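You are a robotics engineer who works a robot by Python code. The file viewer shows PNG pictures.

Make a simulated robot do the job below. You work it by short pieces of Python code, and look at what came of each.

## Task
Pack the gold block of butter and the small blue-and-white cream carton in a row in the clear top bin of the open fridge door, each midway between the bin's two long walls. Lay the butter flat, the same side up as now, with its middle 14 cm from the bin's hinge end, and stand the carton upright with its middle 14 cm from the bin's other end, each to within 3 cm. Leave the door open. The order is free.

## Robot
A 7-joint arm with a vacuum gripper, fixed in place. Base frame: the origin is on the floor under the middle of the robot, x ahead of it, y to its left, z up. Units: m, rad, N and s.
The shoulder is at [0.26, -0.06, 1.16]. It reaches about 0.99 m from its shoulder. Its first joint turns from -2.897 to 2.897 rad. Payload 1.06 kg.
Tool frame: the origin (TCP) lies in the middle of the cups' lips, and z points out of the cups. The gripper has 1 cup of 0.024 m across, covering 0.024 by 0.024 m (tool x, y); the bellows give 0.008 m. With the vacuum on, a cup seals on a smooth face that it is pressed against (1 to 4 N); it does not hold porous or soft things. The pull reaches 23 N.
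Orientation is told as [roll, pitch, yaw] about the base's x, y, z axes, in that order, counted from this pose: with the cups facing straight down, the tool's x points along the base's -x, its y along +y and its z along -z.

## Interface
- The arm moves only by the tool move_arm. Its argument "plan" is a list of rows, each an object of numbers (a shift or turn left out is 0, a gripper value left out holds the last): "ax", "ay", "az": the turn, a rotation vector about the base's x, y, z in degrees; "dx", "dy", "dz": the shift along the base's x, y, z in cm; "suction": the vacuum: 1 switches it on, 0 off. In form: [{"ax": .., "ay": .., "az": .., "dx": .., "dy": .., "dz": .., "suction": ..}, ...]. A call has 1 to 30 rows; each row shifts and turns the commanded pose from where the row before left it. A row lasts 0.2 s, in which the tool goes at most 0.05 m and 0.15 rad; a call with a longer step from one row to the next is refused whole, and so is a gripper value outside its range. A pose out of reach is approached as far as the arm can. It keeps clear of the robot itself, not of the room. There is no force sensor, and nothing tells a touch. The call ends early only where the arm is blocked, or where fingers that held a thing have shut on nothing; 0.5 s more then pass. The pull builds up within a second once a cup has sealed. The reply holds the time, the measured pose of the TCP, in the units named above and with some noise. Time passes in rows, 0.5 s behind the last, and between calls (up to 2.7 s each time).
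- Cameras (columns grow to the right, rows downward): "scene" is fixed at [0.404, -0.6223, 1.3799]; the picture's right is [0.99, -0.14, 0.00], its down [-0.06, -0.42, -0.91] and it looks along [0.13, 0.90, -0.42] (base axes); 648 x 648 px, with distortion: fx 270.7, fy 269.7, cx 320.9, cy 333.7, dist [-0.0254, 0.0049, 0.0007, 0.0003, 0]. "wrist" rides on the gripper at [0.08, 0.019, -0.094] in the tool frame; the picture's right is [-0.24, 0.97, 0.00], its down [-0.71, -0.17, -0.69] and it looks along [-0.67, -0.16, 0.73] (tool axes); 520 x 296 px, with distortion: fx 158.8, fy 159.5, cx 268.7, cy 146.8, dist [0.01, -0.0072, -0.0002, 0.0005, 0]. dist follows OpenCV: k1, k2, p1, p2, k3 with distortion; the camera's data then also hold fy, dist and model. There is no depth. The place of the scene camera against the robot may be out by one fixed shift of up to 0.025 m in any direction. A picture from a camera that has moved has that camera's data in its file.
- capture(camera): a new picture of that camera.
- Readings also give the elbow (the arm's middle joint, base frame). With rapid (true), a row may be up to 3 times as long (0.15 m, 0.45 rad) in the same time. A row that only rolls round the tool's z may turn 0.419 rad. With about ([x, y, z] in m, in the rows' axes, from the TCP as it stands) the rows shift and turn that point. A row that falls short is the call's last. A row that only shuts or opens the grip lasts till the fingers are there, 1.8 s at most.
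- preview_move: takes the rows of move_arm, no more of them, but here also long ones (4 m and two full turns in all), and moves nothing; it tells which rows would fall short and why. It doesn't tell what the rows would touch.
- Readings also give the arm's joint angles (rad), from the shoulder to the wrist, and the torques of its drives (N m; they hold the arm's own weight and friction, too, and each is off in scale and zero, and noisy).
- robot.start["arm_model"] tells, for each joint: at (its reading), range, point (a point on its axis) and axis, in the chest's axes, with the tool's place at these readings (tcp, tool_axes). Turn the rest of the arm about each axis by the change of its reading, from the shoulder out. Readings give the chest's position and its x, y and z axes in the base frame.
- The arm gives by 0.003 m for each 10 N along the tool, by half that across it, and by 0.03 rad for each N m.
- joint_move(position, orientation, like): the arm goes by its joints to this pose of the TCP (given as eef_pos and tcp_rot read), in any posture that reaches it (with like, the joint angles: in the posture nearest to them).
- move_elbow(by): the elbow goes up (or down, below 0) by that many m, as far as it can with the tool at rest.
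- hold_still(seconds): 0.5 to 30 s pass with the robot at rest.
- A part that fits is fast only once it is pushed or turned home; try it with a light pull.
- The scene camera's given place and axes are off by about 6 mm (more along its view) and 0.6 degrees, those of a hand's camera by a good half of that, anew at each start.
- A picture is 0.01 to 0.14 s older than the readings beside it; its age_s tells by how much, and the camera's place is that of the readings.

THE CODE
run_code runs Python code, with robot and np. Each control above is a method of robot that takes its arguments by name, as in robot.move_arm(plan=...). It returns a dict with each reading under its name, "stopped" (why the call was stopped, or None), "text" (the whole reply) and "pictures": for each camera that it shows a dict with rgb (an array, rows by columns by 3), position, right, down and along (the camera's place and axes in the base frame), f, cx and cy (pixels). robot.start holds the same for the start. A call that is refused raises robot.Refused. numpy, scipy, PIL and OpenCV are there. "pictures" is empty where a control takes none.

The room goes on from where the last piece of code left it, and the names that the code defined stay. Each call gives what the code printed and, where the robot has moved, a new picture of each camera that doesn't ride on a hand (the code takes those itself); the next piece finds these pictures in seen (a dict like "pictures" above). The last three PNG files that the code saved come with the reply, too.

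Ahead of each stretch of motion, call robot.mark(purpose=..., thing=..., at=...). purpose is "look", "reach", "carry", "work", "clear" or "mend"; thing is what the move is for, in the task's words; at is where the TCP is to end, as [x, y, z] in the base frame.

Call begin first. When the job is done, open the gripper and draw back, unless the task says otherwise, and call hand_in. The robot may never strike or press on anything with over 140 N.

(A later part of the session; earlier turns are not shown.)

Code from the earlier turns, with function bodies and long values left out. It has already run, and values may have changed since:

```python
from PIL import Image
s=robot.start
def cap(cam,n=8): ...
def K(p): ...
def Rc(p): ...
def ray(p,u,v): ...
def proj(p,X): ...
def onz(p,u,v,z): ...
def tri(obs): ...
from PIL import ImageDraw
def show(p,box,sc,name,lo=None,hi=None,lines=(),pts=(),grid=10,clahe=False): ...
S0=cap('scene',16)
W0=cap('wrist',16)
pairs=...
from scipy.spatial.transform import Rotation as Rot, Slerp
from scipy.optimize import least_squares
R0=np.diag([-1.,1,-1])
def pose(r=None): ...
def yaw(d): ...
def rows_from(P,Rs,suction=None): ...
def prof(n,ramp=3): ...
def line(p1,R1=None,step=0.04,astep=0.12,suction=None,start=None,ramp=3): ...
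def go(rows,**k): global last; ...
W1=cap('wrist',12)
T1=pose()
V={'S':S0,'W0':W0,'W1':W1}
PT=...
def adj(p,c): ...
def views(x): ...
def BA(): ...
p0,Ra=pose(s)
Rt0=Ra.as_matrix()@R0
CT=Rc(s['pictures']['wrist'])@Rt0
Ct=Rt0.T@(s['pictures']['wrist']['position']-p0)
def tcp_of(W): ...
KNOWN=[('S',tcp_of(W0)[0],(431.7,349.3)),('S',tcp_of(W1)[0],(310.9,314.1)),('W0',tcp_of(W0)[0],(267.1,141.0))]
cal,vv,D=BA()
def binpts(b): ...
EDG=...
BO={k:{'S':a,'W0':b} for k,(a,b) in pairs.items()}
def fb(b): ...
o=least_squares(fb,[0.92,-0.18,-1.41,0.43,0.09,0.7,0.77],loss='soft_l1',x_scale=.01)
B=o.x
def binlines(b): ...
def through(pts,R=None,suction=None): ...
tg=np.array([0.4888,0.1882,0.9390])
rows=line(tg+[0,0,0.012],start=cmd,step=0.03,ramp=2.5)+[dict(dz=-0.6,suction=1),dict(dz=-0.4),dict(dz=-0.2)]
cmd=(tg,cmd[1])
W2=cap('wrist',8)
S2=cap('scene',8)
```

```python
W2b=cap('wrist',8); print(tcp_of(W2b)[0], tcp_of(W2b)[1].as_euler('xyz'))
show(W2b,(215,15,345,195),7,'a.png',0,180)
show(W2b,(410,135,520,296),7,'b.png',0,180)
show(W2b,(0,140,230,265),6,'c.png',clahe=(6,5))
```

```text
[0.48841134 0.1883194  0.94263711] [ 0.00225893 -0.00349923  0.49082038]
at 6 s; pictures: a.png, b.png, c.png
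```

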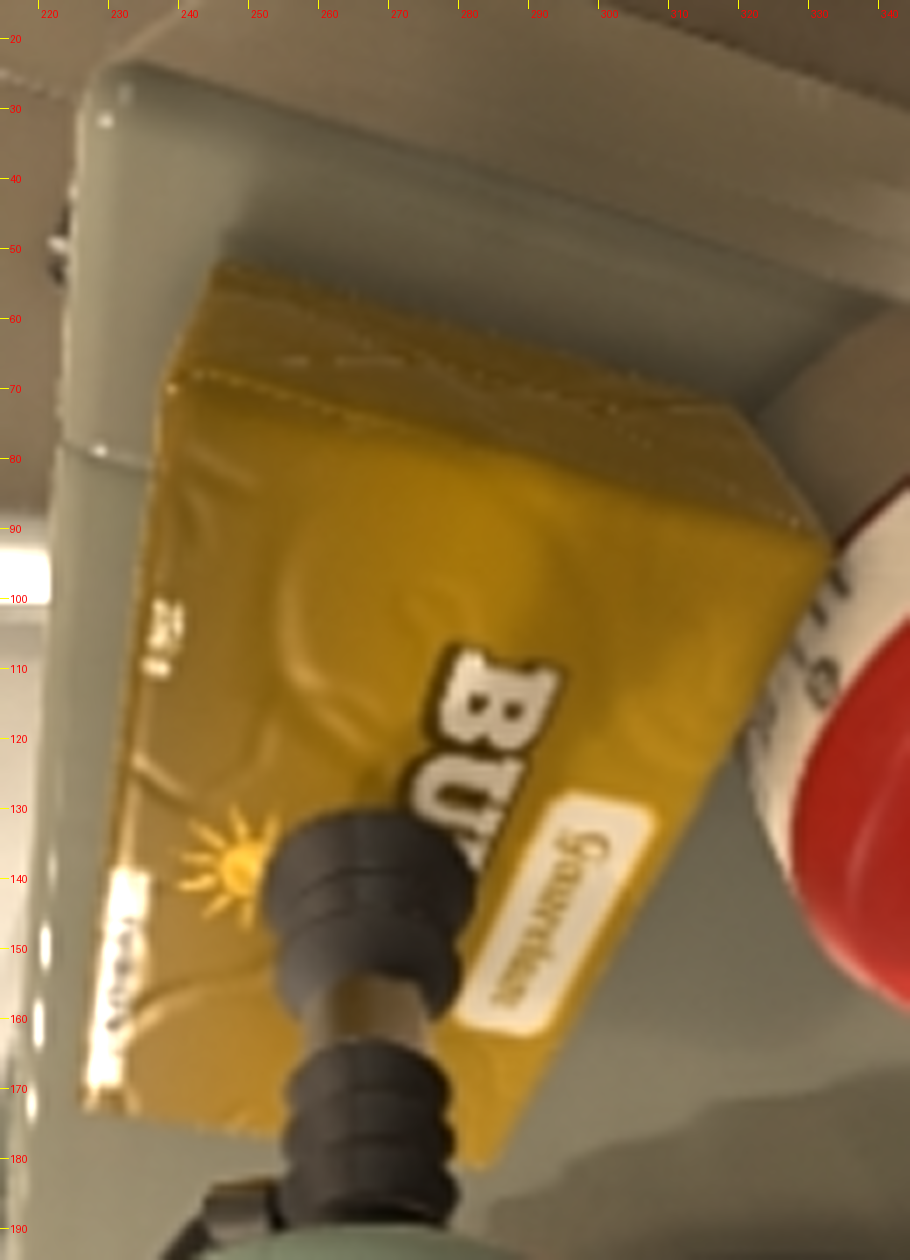

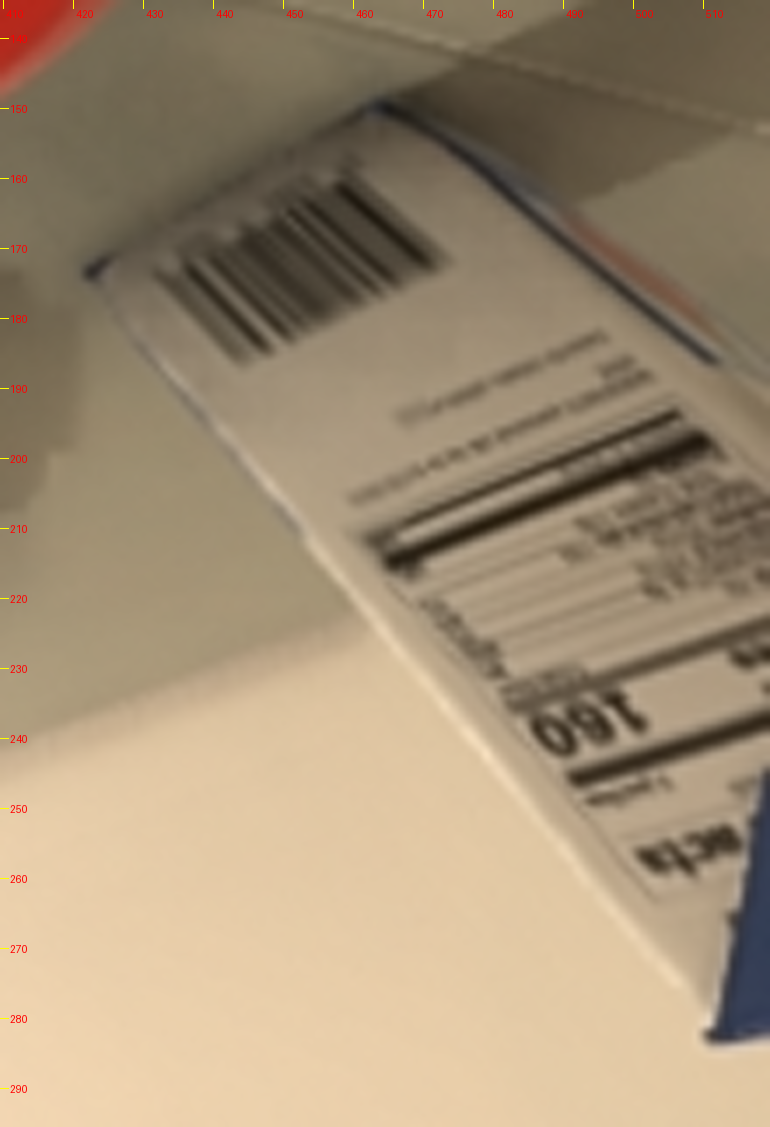

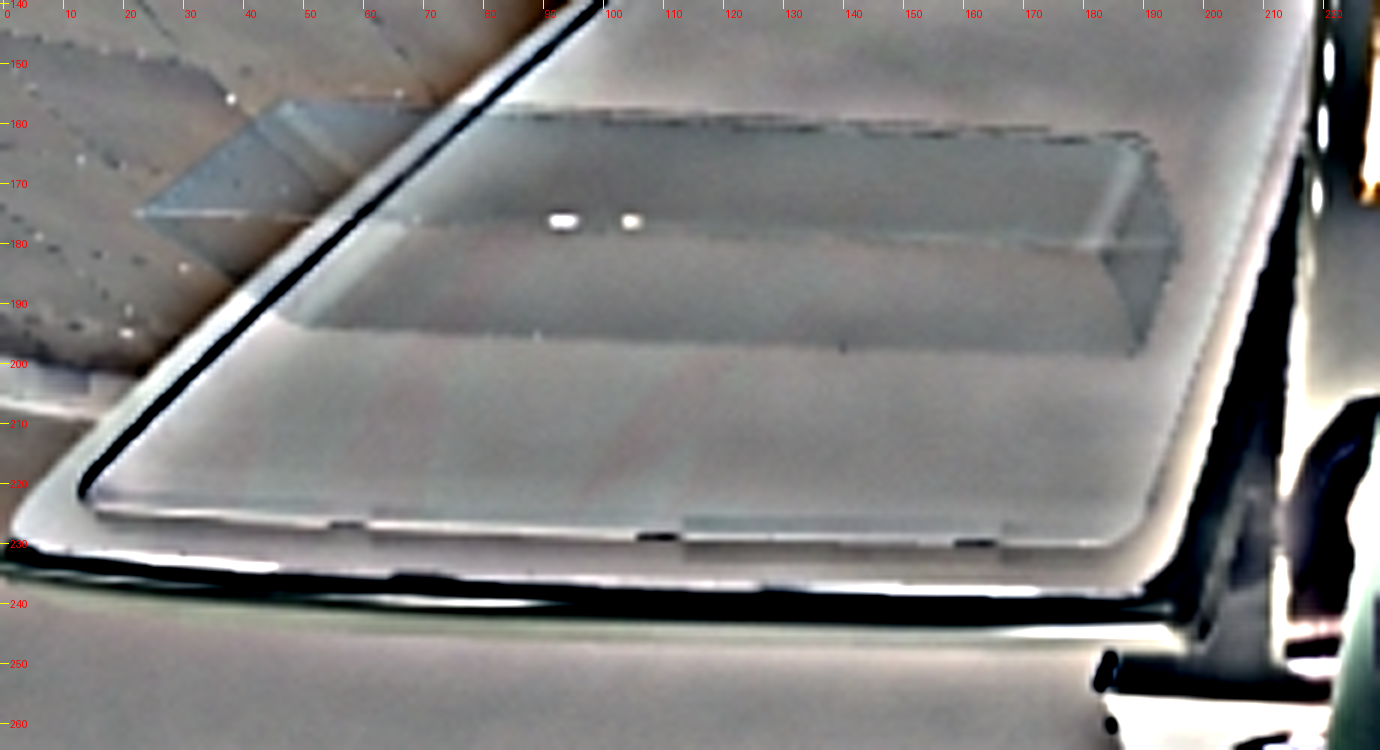

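```python
V['W2']=W2b
for n,uv in {'sun':(249.3,138.5),'b_fl':(238,66.5),'b_fr':(226,173.5),'b_bl':(334.5,92),'b_br':(284.7,182),'b_flb':(245.3,51.5),'c_flb':(463,148.7),'c_frb':(421,173),'c_bar':(452,173),'c_tip':(519,243),'fr_fl':(229,22),'hbt':(189,199),'fbt':(47,194)}.items(): PT[n]['W2']=uv
PT['B1']={'W1':(265.3,56.7),'W2':(279.8,107.3)}; PT['B2']={'W1':(272.8,58.7),'W2':(294.5,110.3)}
PT['lab']={'W1':(277.8,71.5),'W2':(301.3,128.3)}; PT['lab2']={'W1':(270,97.8),'W2':(285.5,162)}
cal,vv,D=BA()
```

```text
17.176345771117894 [-0.0113 -0.0016  0.0031 -0.0036 -0.0094  0.0206  0.0013  0.0002 -0.0005
 -0.0022 -0.0116 -0.0037]
fr_corner [0.9722 0.146  0.9032] [[0.1, -0.1], [-0.2, -0.3], [0.1, 0.3]]
r1 [1.1423 0.2186 0.9198] [[0.1, -0.1], [-0.0, -0.1]]
r2 [1.418  0.2193 0.9198] [[-0.0, -0.2], [-0.1, 0.0]]
r3 [1.4192 0.5018 0.9199] [[0.1, -0.1], [0.0, -0.2]]
st1 [1.0073 0.0679 0.9102] [[0.2, 0.1], [0.2, -0.3], [-0.1, 0.2]]
st2 [1.5558 0.0677 0.9103] [[0.0, 0.4], [0.2, 0.1]]
sun [0.4888 0.1743 0.9433] [[0.3, 0.2], [-0.2, -0.4], [0.1, 0.2]]
b_fl [0.44   0.159  0.9416] [[0.4, 0.0], [0.1, -0.2], [-0.0, 0.1]]
b_fr [0.538  0.1598 0.9424] [[0.1, -0.4], [1.1, 0.1], [-0.4, -0.2]]
b_bl [0.4391 0.2182 0.9437] [[-0.3, 0.2], [0.4, -0.4], [-0.2, 0.2]]
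b_br [0.5383 0.2196 0.9424] [[-0.4, 0.0], [0.6, 0.2], [-0.4, -0.0]]
b_flb [0.4405 0.1598 0.9044] [[0.1, 0.0], [0.0, 0.4], [0.0, -0.2]]
c_tip [0.5008 0.4204 0.9997] [[0.2, 0.1], [-0.3, 0.3], [0.2, -0.2]]
c_bl [0.481  0.4745 1.0273] [[0.3, -0.5], [-0.0, -0.1]]
c_br [0.5374 0.4771 1.023 ] [[0.0, -0.0], [-0.0, -0.0]]
c_fl [0.476  0.4308 1.0226] [[-0.0, 0.0], [-0.0, 0.0]]
c_fr [0.5273 0.4192 1.024 ] [[-0.2, 0.3], [0.0, 0.1]]
c_cap [0.5054 0.4525 1.0381] [[0.0, -0.1], [-0.0, -0.0]]
c_bar [0.5004 0.4212 0.9224] [[0.0, -0.1], [0.0, -0.0], [-0.0, -0.0]]
c_flb [0.4764 0.4285 0.9031] [[-0.1, -0.0], [0.1, -0.2], [-0.1, 0.1]]
c_frb [0.5258 0.4196 0.9034] [[0.1, 0.3], [-0.4, 0.3], [0.3, -0.2]]
fr_bl [0.4264 0.6549 0.9031] [[0.1, -0.1], [0.0, -0.1]]
fr_fl [0.427  0.1462 0.9018] [[0.1, -0.2], [0.4, -0.2], [-0.2, 0.1]]
jar [0.4462 0.2504 0.9589] [[-0.7, 0.1], [-0.0, 0.1]]
hbt [0.9298 0.0437 0.7736] [[-0.7, -0.4], [-0.6, 0.7], [0.1, 0.1], [0.1, -0.3]]
fbt [ 1.0057 -0.3805  0.7726] [[0.2, -0.1], [1.1, -0.2], [-0.0, 0.1], [-0.2, -0.3]]
B1 [0.4576 0.1891 0.9427] [[-0.1, 0.0], [0.1, -0.0]]
B2 [0.457  0.1991 0.9434] [[0.2, -0.1], [-0.1, 0.0]]
lab [0.4703 0.2097 0.9425] [[0.1, -0.1], [-0.1, 0.0]]
lab2 [0.5079 0.21   0.9432] [[0.7, -0.1], [-0.3, 0.1]]
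S [-0.1  0. ]
S [-0.3  0.3]
W0 [0.  0.1]
at 6 s; pictures: none, as the robot has not moved
```

```python
tg=np.array([0.4918,0.1782,0.990])
rows=[dict(dz=0,suction=1)]*2+[dict(dz=0.4),dict(dz=0.8,dy=-0.1),dict(dz=1.4,dy=-0.3,dx=0.1),dict(dz=1.6,dy=-0.4,dx=0.1),dict(dz=0.9,dy=-0.2,dx=0.1)]
robot.mark(purpose='carry',thing='gold block of butter',at=[0.905,-0.105,0.747])
go(rows); cmd=(tg,cmd[1])
W3=cap('wrist',8); S3=cap('scene',8); print(tcp_of(W3)[0])
show(W3,(0,0,520,296),3,'a.png',grid=20)
show(S3,(270,290,350,380),12,'b.png',0,200)
```

```text
t: 8.0
eef_pos: [0.4915, 0.1762, 0.9936]
tcp_rot: [0.002, 0.0, 0.492]
joint angles: [-0.766, 0.344, 0.25, 2.559, -0.319, 0.258, 0.82]
joint torques: [-0.19, -7.8, -0.03, -0.53, 0.25, -0.04, 0.17]
elbow: [0.3789, 0.0707, 1.5354]
joints allow a turn about the tool's z of: [3.316, -3.84]
chest position: [0.2606, -0.0002, 1.1594]
chest axes: [[1.0, 0.0001, -0.0007], [-0.0001, 1.0, -0.0001], [0.0007, 0.0001, 1.0]]
[0.49155954 0.17607017 0.99177673]
at 8 s; pictures: scene, a.png, b.png
```

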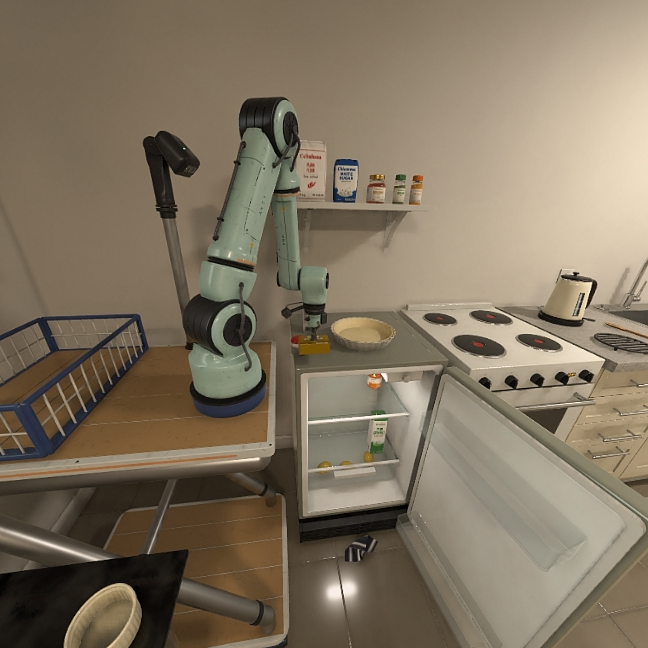

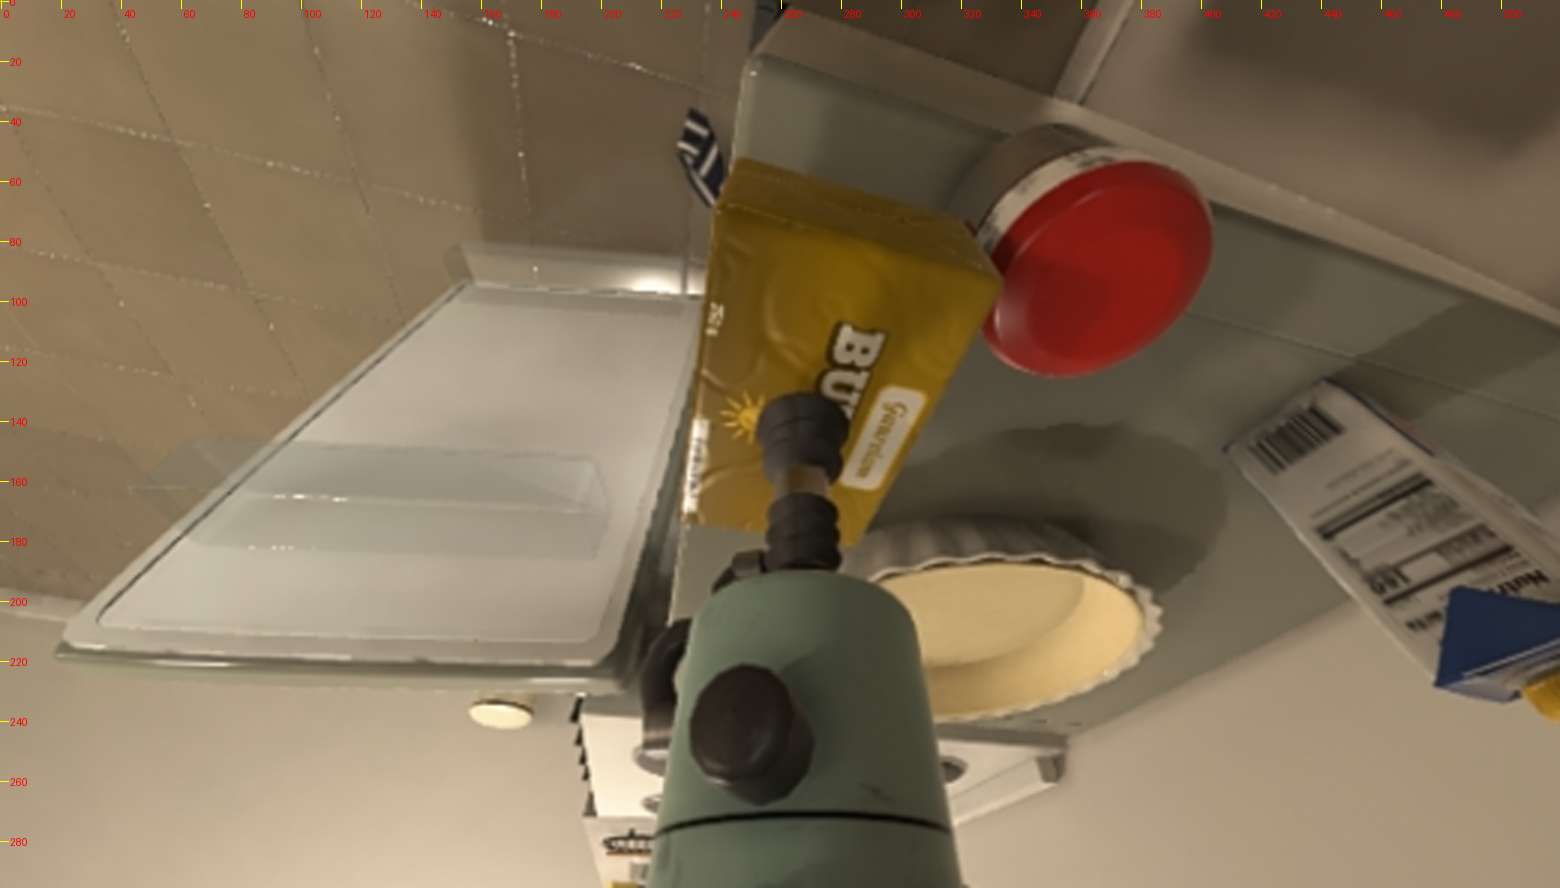

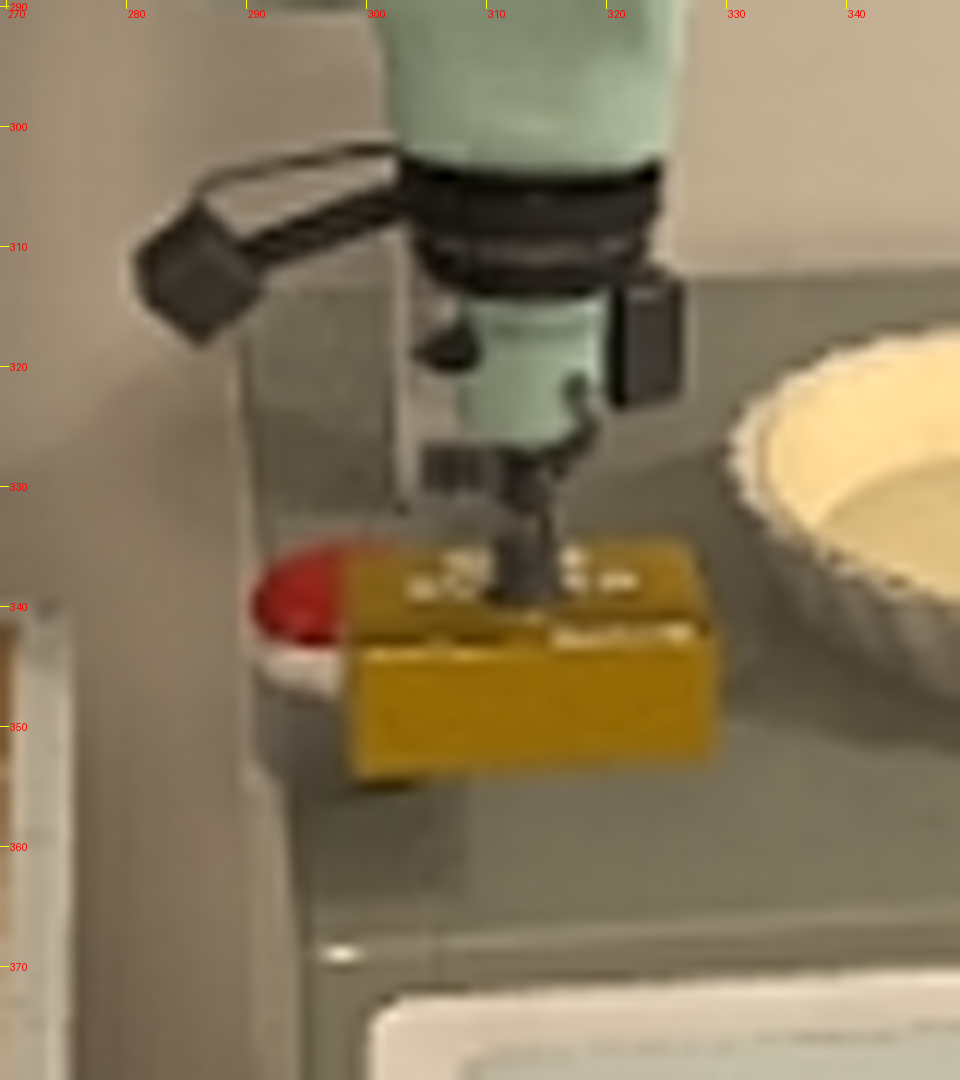

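```python
def bez(ctrl,Ra,Rb,step=0.04,astep=0.12,ramp=3,rot_span=(0,1),suction=None):
    from scipy.special import comb
    C=np.array(ctrl,float); m=len(C)-1; t=np.linspace(0,1,600)
    Q=sum(comb(m,i)*((1-t)**(m-i)*t**i)[:,None]*C[i] for i in range(m+1))
    sl=np.r_[0,np.cumsum(np.linalg.norm(np.diff(Q,axis=0),axis=1))]; L=sl[-1]; A=(Rb*Ra.inv()).magnitude()/(rot_span[1]-rot_span[0])
    for n in range(1,31):
        f=prof(n,ramp); mx=np.diff(f).max()
        if mx*L<=step and mx*A<=astep: break
    P=np.array([np.interp(f*L,sl,Q[:,i]) for i in range(3)]).T
    g=np.clip((f-rot_span[0])/(rot_span[1]-rot_span[0]),0,1)
    return rows_from(P,Slerp([0,1],Rot.concatenate([Ra,Rb]))(g),suction),P
p,R=tcp_of(W3)
hov=np.array([0.893,-0.108,0.875])
rows,P=bez([p,[0.62,0.06,1.02],[0.87,-0.11,0.99],hov],R,yaw(-52),rot_span=(0.03,0.92))
print(len(rows),P.round(3))
print(robot.preview_move(plan=rows+[dict(dx=1.4,dz=-13)])['text'])
```

```text
17 [[ 0.492  0.176  0.992]
 [ 0.498  0.17   0.993]
 [ 0.514  0.157  0.996]
 [ 0.539  0.135  0.999]
 [ 0.568  0.111  1.001]
 [ 0.598  0.088  1.002]
 [ 0.627  0.066  1.001]
 [ 0.657  0.043  0.999]
 [ 0.687  0.022  0.995]
 [ 0.717  0.     0.99 ]
 [ 0.747 -0.021  0.983]
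 [ 0.777 -0.041  0.974]
 [ 0.807 -0.061  0.963]
 [ 0.836 -0.079  0.948]
 [ 0.862 -0.095  0.927]
 [ 0.882 -0.105  0.903]
 [ 0.891 -0.108  0.883]
 [ 0.893 -0.108  0.875]]
every row is in reach
at 8 s; pictures: scene
```

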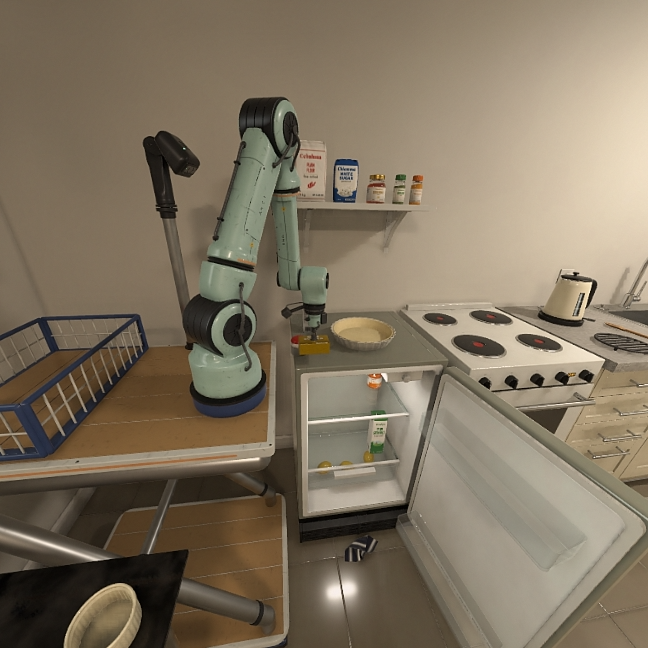

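```python
robot.mark(purpose='carry',thing='gold block of butter',at=[0.907,-0.108,0.747])
go(rows); cmd=(hov,yaw(-52))
W4=cap('wrist',16); S4=cap('scene',12); print(tcp_of(W4)[0],tcp_of(W4)[1].as_euler('xyz',degrees=True))
w4=adj(W4,cal[6:]); s4=adj(S4,cal[:6])
show(w4,(0,0,520,296),3,'a.png',grid=20,lines=binlines(B))
show(w4,(150,0,400,220),6,'b.png',clahe=(6,5))
show(s4,(400,290,560,450),7,'c.png',pts=[tcp_of(W4)[0]])
```

```text
t: 12.1
eef_pos: [0.8946, -0.1058, 0.8747]
tcp_rot: [-0.004, 0.009, -0.906]
joint angles: [-0.01, 1.028, 0.038, 1.456, -0.045, 0.665, 0.97]
joint torques: [-0.72, -16.89, 0.19, -1.28, 0.39, 0.05, 0.14]
elbow: [0.6338, -0.0551, 1.342]
joints allow a turn about the tool's z of: [2.618, -4.712]
chest position: [0.2609, -0.0005, 1.1594]
chest axes: [[1.0, 0.0, -0.001], [0.0, 1.0, 0.0001], [0.001, -0.0001, 1.0]]
[ 0.89531457 -0.10469031  0.87283818] [ -0.14594541   0.28676782 -51.782473  ]
at 12 s; pictures: scene, a.png, b.png, c.png
```

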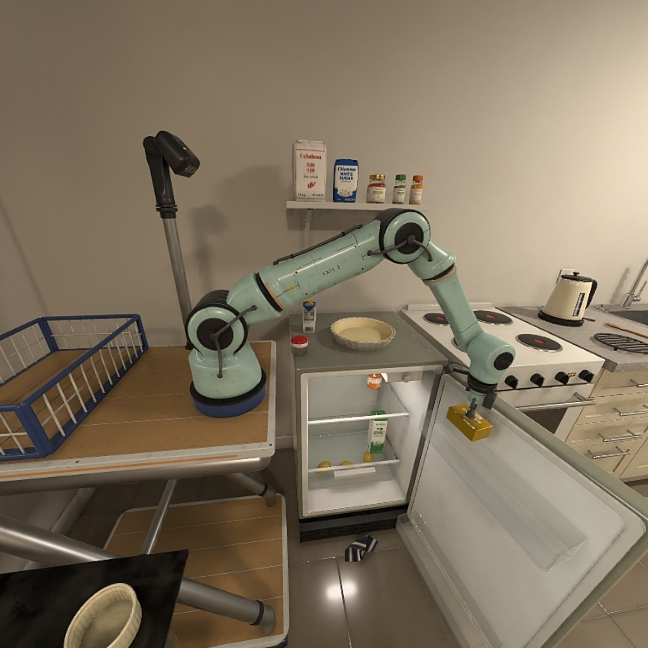

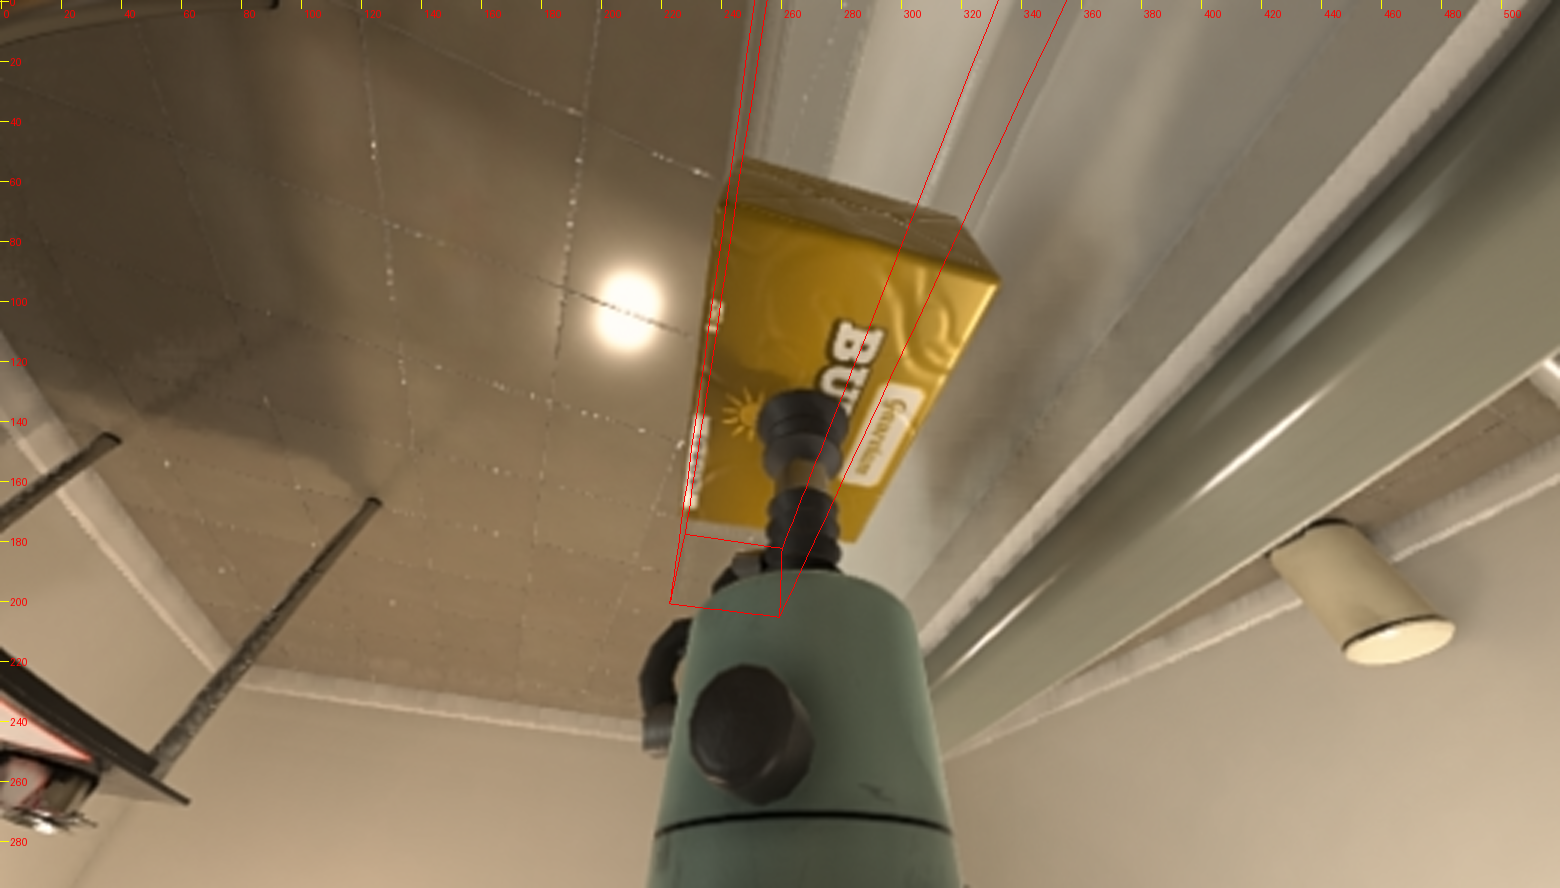

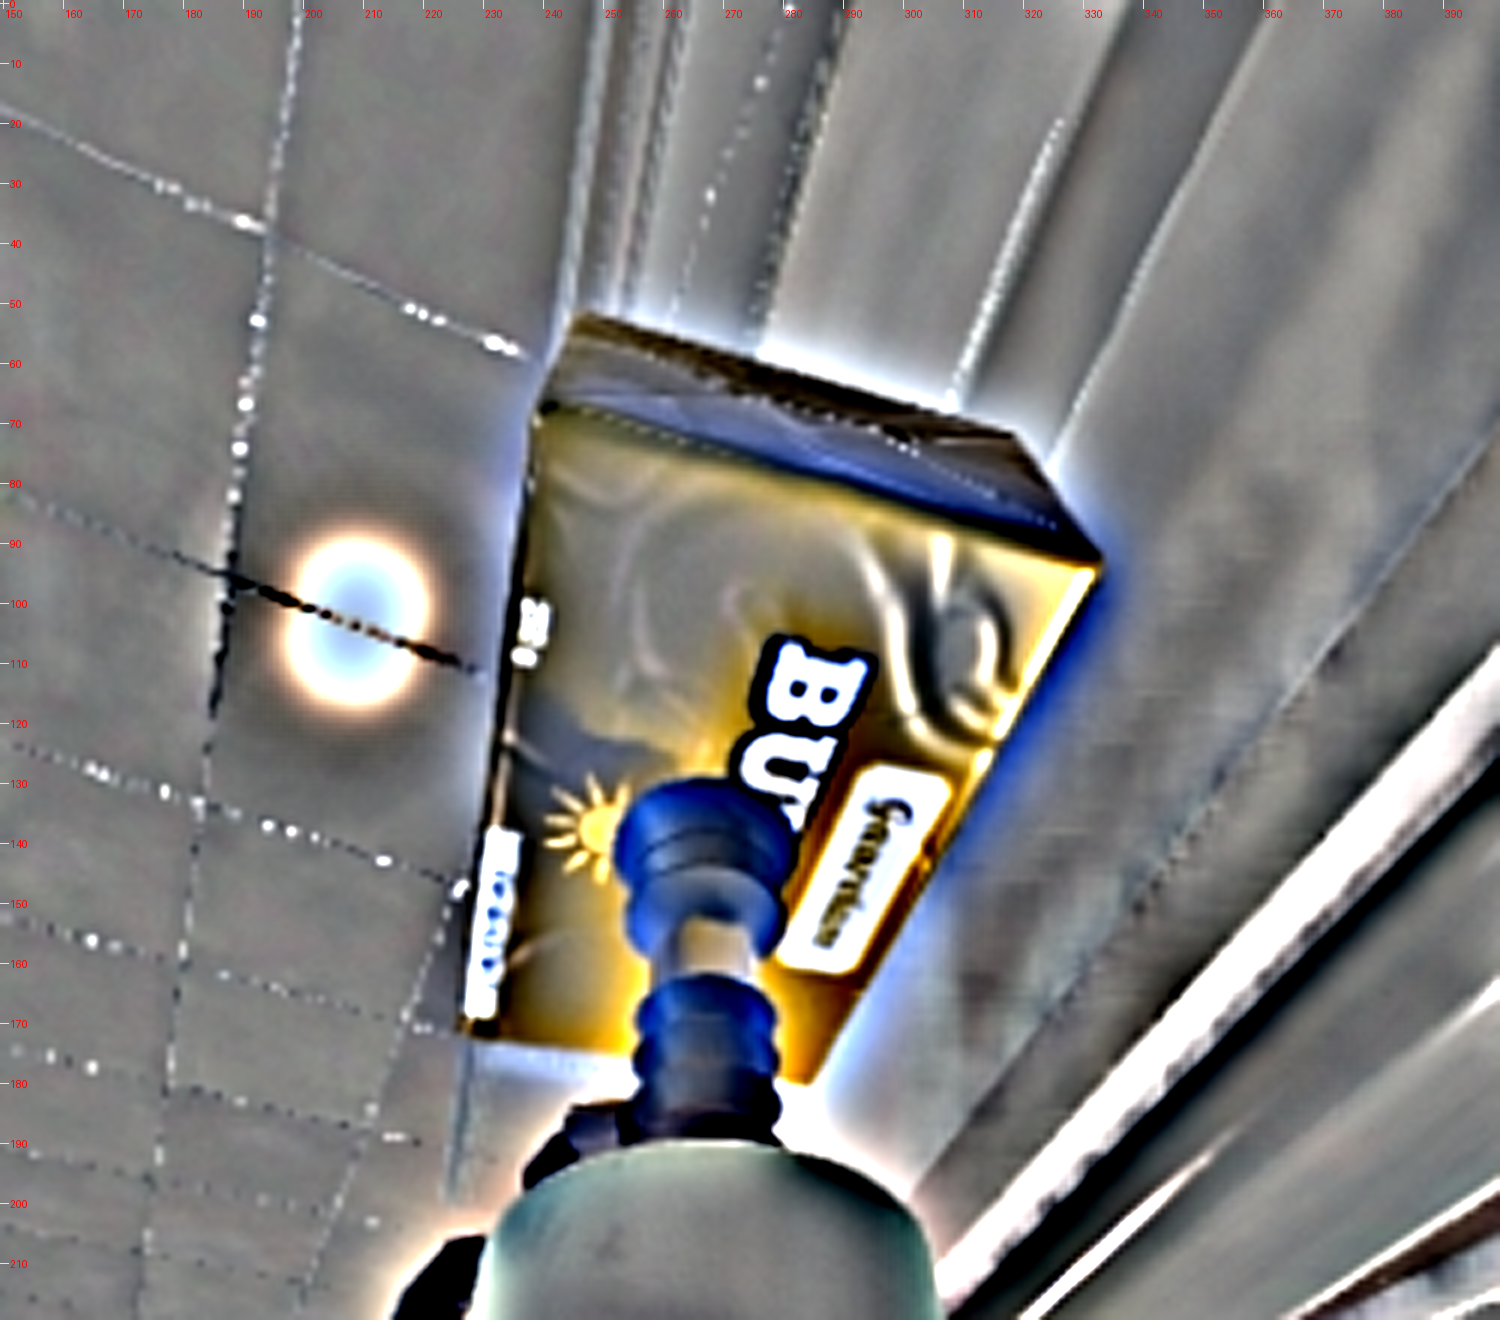

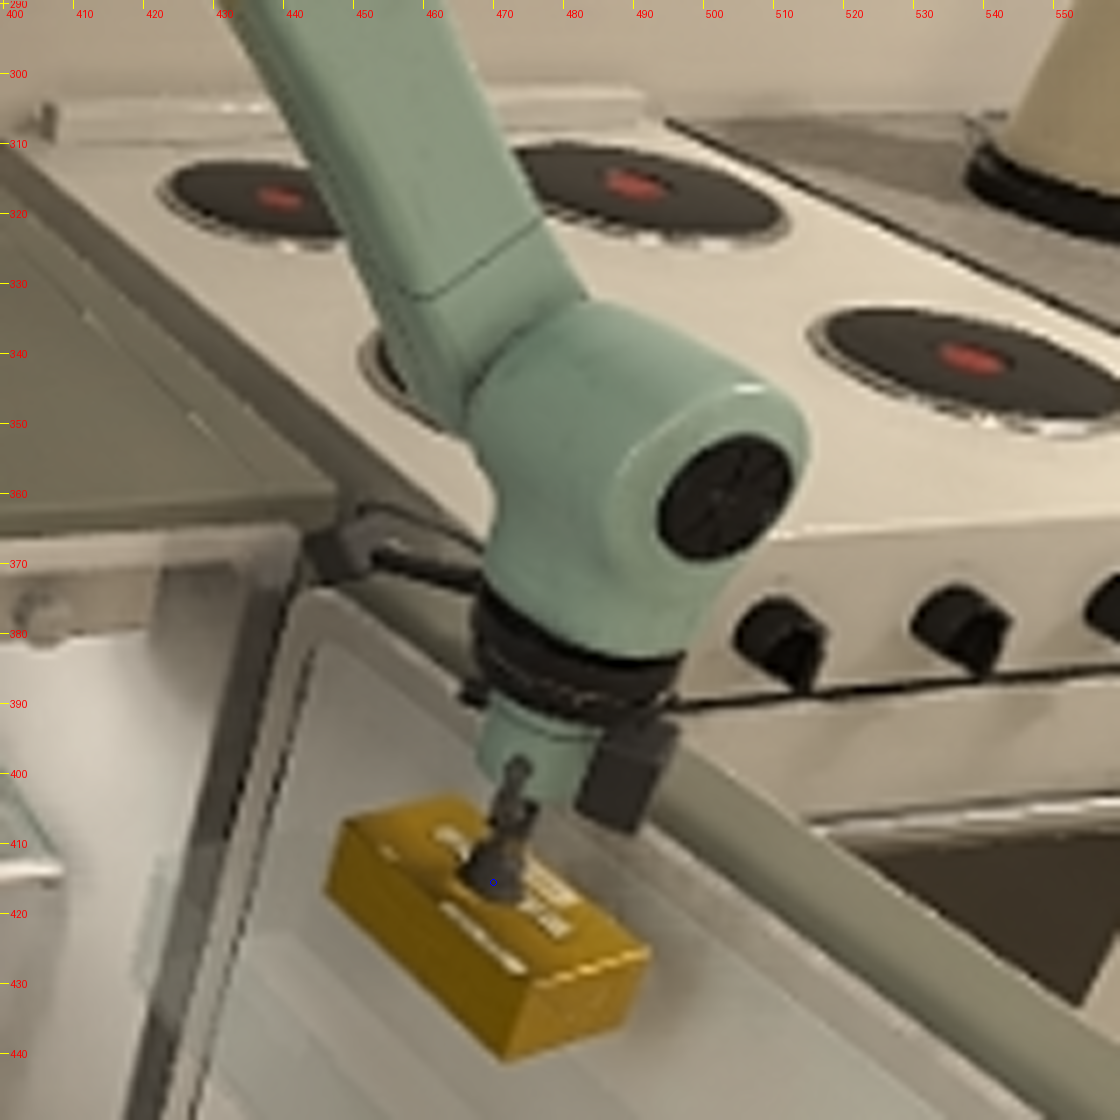

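```python
from scipy.ndimage import map_coordinates, gaussian_filter1d
from scipy.signal import find_peaks
V['W3']=W3; V['W4']=W4
KNOWN.append(('S',tcp_of(W4)[0],(469.8,415.2)))
import io,contextlib
with contextlib.redirect_stdout(io.StringIO()): cal,vv,D=BA()
print(cal.round(4))
th=np.radians(-80.0); U=np.array([np.cos(th),np.sin(th),0]); N=np.array([-np.sin(th),np.cos(th),0]); O=np.array([0.9196,-0.1801,0]); Z=np.array([0,0,1.])
def edges(p,srange,c=(0.0,0.76),span=0.5,thr=4):
    cn=(p['position']-O)@N; cz=p['position'][2]; r=np.hypot(c[0]-cn,c[1]-cz); a0=np.arctan2(c[1]-cz,c[0]-cn)
    A=a0+np.arange(-span,span,0.0005); g=p['rgb'].mean(2); ss=np.linspace(*srange,80)
    X=O+(cn+r*np.cos(A))[:,None,None]*N+(cz+r*np.sin(A))[:,None,None]*Z+ss[None,:,None]*U
    q=proj(p,X.reshape(-1,3)); I=map_coordinates(g,[q[:,1],q[:,0]],order=1,cval=np.nan).reshape(len(A),-1)
    m=np.nanmean(I,1); d=gaussian_filter1d(np.nan_to_num(m),2,order=1)*100
    pk,_=find_peaks(abs(d),height=thr,prominence=thr*.7)
    return [(cn,cz,A[i],d[i]) for i in pk]
sc_=4500; im=Image.new('RGB',(int(.22*sc_),int(.26*sc_)),'white'); d=ImageDraw.Draw(im)
T=lambda n,z:((n+.09)*sc_,(0.93-z)*sc_)
for n in np.arange(-.08,.13,.01): d.line([T(n,.67),T(n,.93)],fill=(225,225,225)); d.text(T(n,.928),'%d'%round(n*1000),fill='black')
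for z in np.arange(.68,.93,.01): d.line([T(-.09,z),T(.13,z)],fill=(225,225,225)); d.text(T(-.09,z),'%d'%round(z*1000),fill='black')
for k,sr,col,sp in [('S',(-.1,.17),'red',.3),('W0',(-.17,0.0),'green',.4),('W1',(-.15,.1),'blue',.4),('W2',(-.15,.1),'orange',.4),('W4',(-.165,-.125),'black',1.0)]:
    for cn,cz,a,h in edges(vv[k],sr,span=sp,thr=12):
        d.line([T(cn,cz),T(cn+1.5*np.cos(a),cz+1.5*np.sin(a))],fill=col,width=1 if abs(h)<40 else 2)
im.save('a.png')
```

```text
[-0.0122 -0.002   0.0025 -0.003  -0.0106  0.02    0.0014  0.0002 -0.0002
 -0.0022 -0.0105 -0.0045]
code17:15: RuntimeWarning: Mean of empty slice
  m=np.nanmean(I,1); d=gaussian_filter1d(np.nan_to_num(m),2,order=1)*100
at 12 s; pictures: a.png
```

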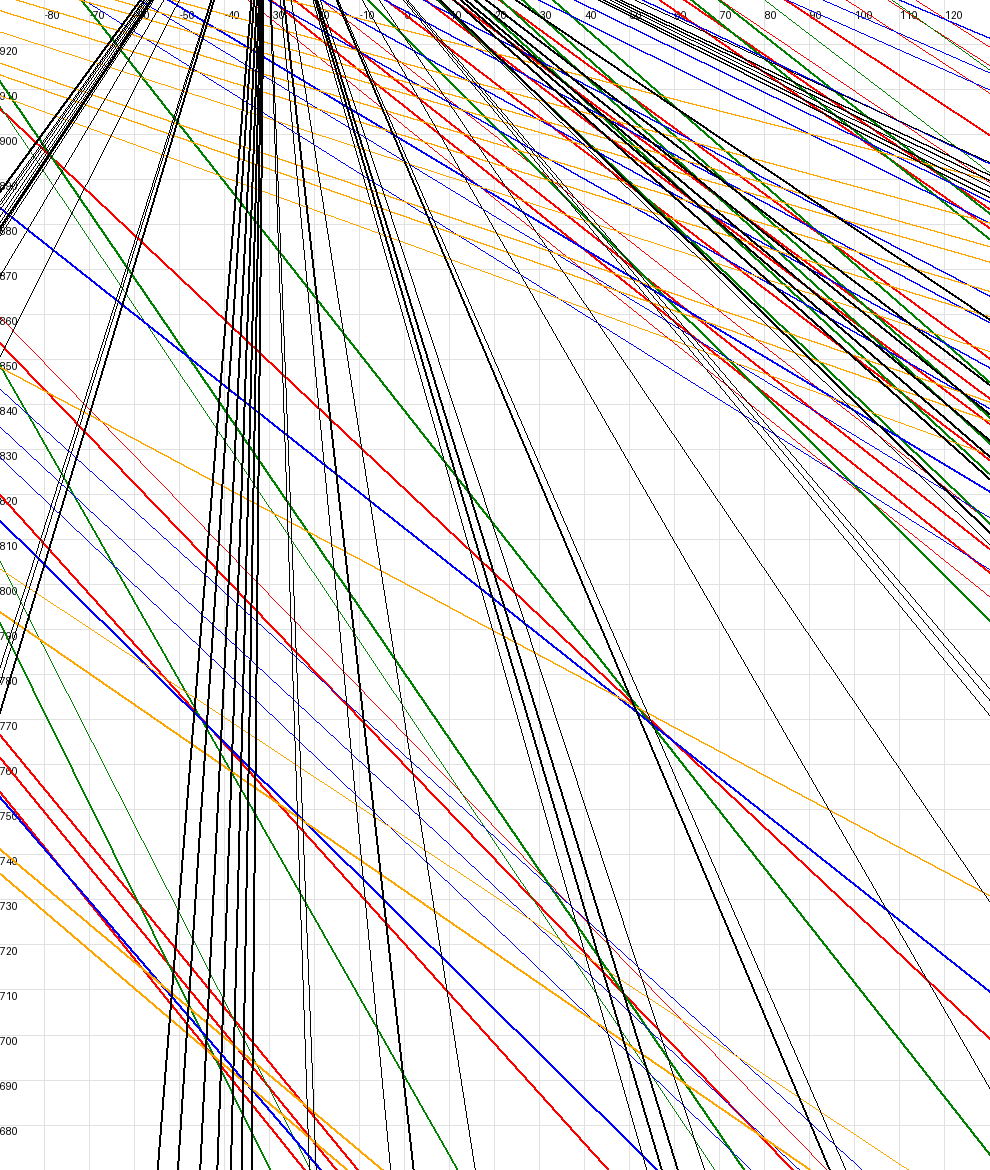

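```python
def snz(X): X=np.array(X); return np.array([(X-O)@U,(X-O)@N,X[2]])
def xyz(s_,n,z): return O+s_*U+n*N+z*Z
p,R=tcp_of(W4); print(snz(p), snz(D['hbt']),snz(D['fbt']))
cs=np.array([snz(onz(vv['W4'],*q,p[2]-0.001)) for q in [(238,66),(226.5,172),(334,92.5),(284.5,180.5)]]); print(cs.round(4),cs.mean(0))
tg=xyz(-0.077,0.000,0.763)
rows,P=bez([p,xyz(-0.077,0,0.84),xyz(-0.077,0,0.82),tg],R,yaw(-52.3),step=0.02,ramp=2.5,rot_span=(0,.5))
print(len(rows),[snz(q).round(3) for q in P])
go(rows)
W5=cap('wrist',16); S5=cap('scene',12); print(snz(tcp_of(W5)[0]),tcp_of(W5)[1].as_euler('xyz',degrees=True))
w5=adj(W5,cal[6:]); s5=adj(S5,cal[:6])
c_=xyz(-0.003,0.003,0); B=np.array([c_[0],c_[1],th,0.431,0.094,0.706,0.772])
show(w5,(0,0,520,296),3,'a.png',grid=20,lines=binlines(B))
show(w5,(150,0,420,260),5,'b.png',clahe=(6,5))
show(s5,(400,330,560,490),7,'c.png',lines=binlines(B))
```

```text
[-0.07848117 -0.01082172  0.87283818] [-0.21791449  0.0490128   0.77334165] [0.21334771 0.04966124 0.77233949]
[[-0.1269 -0.0401  0.8718]
 [-0.0302 -0.0386  0.8718]
 [-0.1269  0.02    0.8718]
 [-0.0308  0.0199  0.8718]] [-0.0787075  -0.00973338  0.87183818]
8 [array([-0.078, -0.011,  0.873]), array([-0.078, -0.009,  0.868]), array([-0.078, -0.006,  0.856]), array([-0.077, -0.002,  0.837]), array([-0.077, -0.001,  0.818]), array([-0.077, -0.   ,  0.8  ]), array([-0.077, -0.   ,  0.781]), array([-0.077, -0.   ,  0.768]), array([-0.077,  0.   ,  0.763])]
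t: 14.1
eef_pos: [0.9017, -0.1051, 0.7631]
tcp_rot: [0.002, 0.003, -0.914]
joint angles: [-0.014, 1.257, 0.035, 1.312, -0.054, 0.574, 0.984]
joint torques: [-0.56, -18.2, 0.06, -1.16, 0.37, -0.09, 0.21]
elbow: [0.6655, -0.0551, 1.2482]
joints allow a turn about the tool's z of: [2.443, -4.712]
chest position: [0.261, -0.0004, 1.1593]
chest axes: [[1.0, 0.0, -0.001], [0.0, 1.0, 0.0001], [0.001, -0.0001, 1.0]]
[-0.07558603 -0.00205254  0.76262209] [ 6.48330095e-02  4.37385430e-02 -5.23152399e+01]
at 14 s; pictures: scene, a.png, b.png, c.png
```

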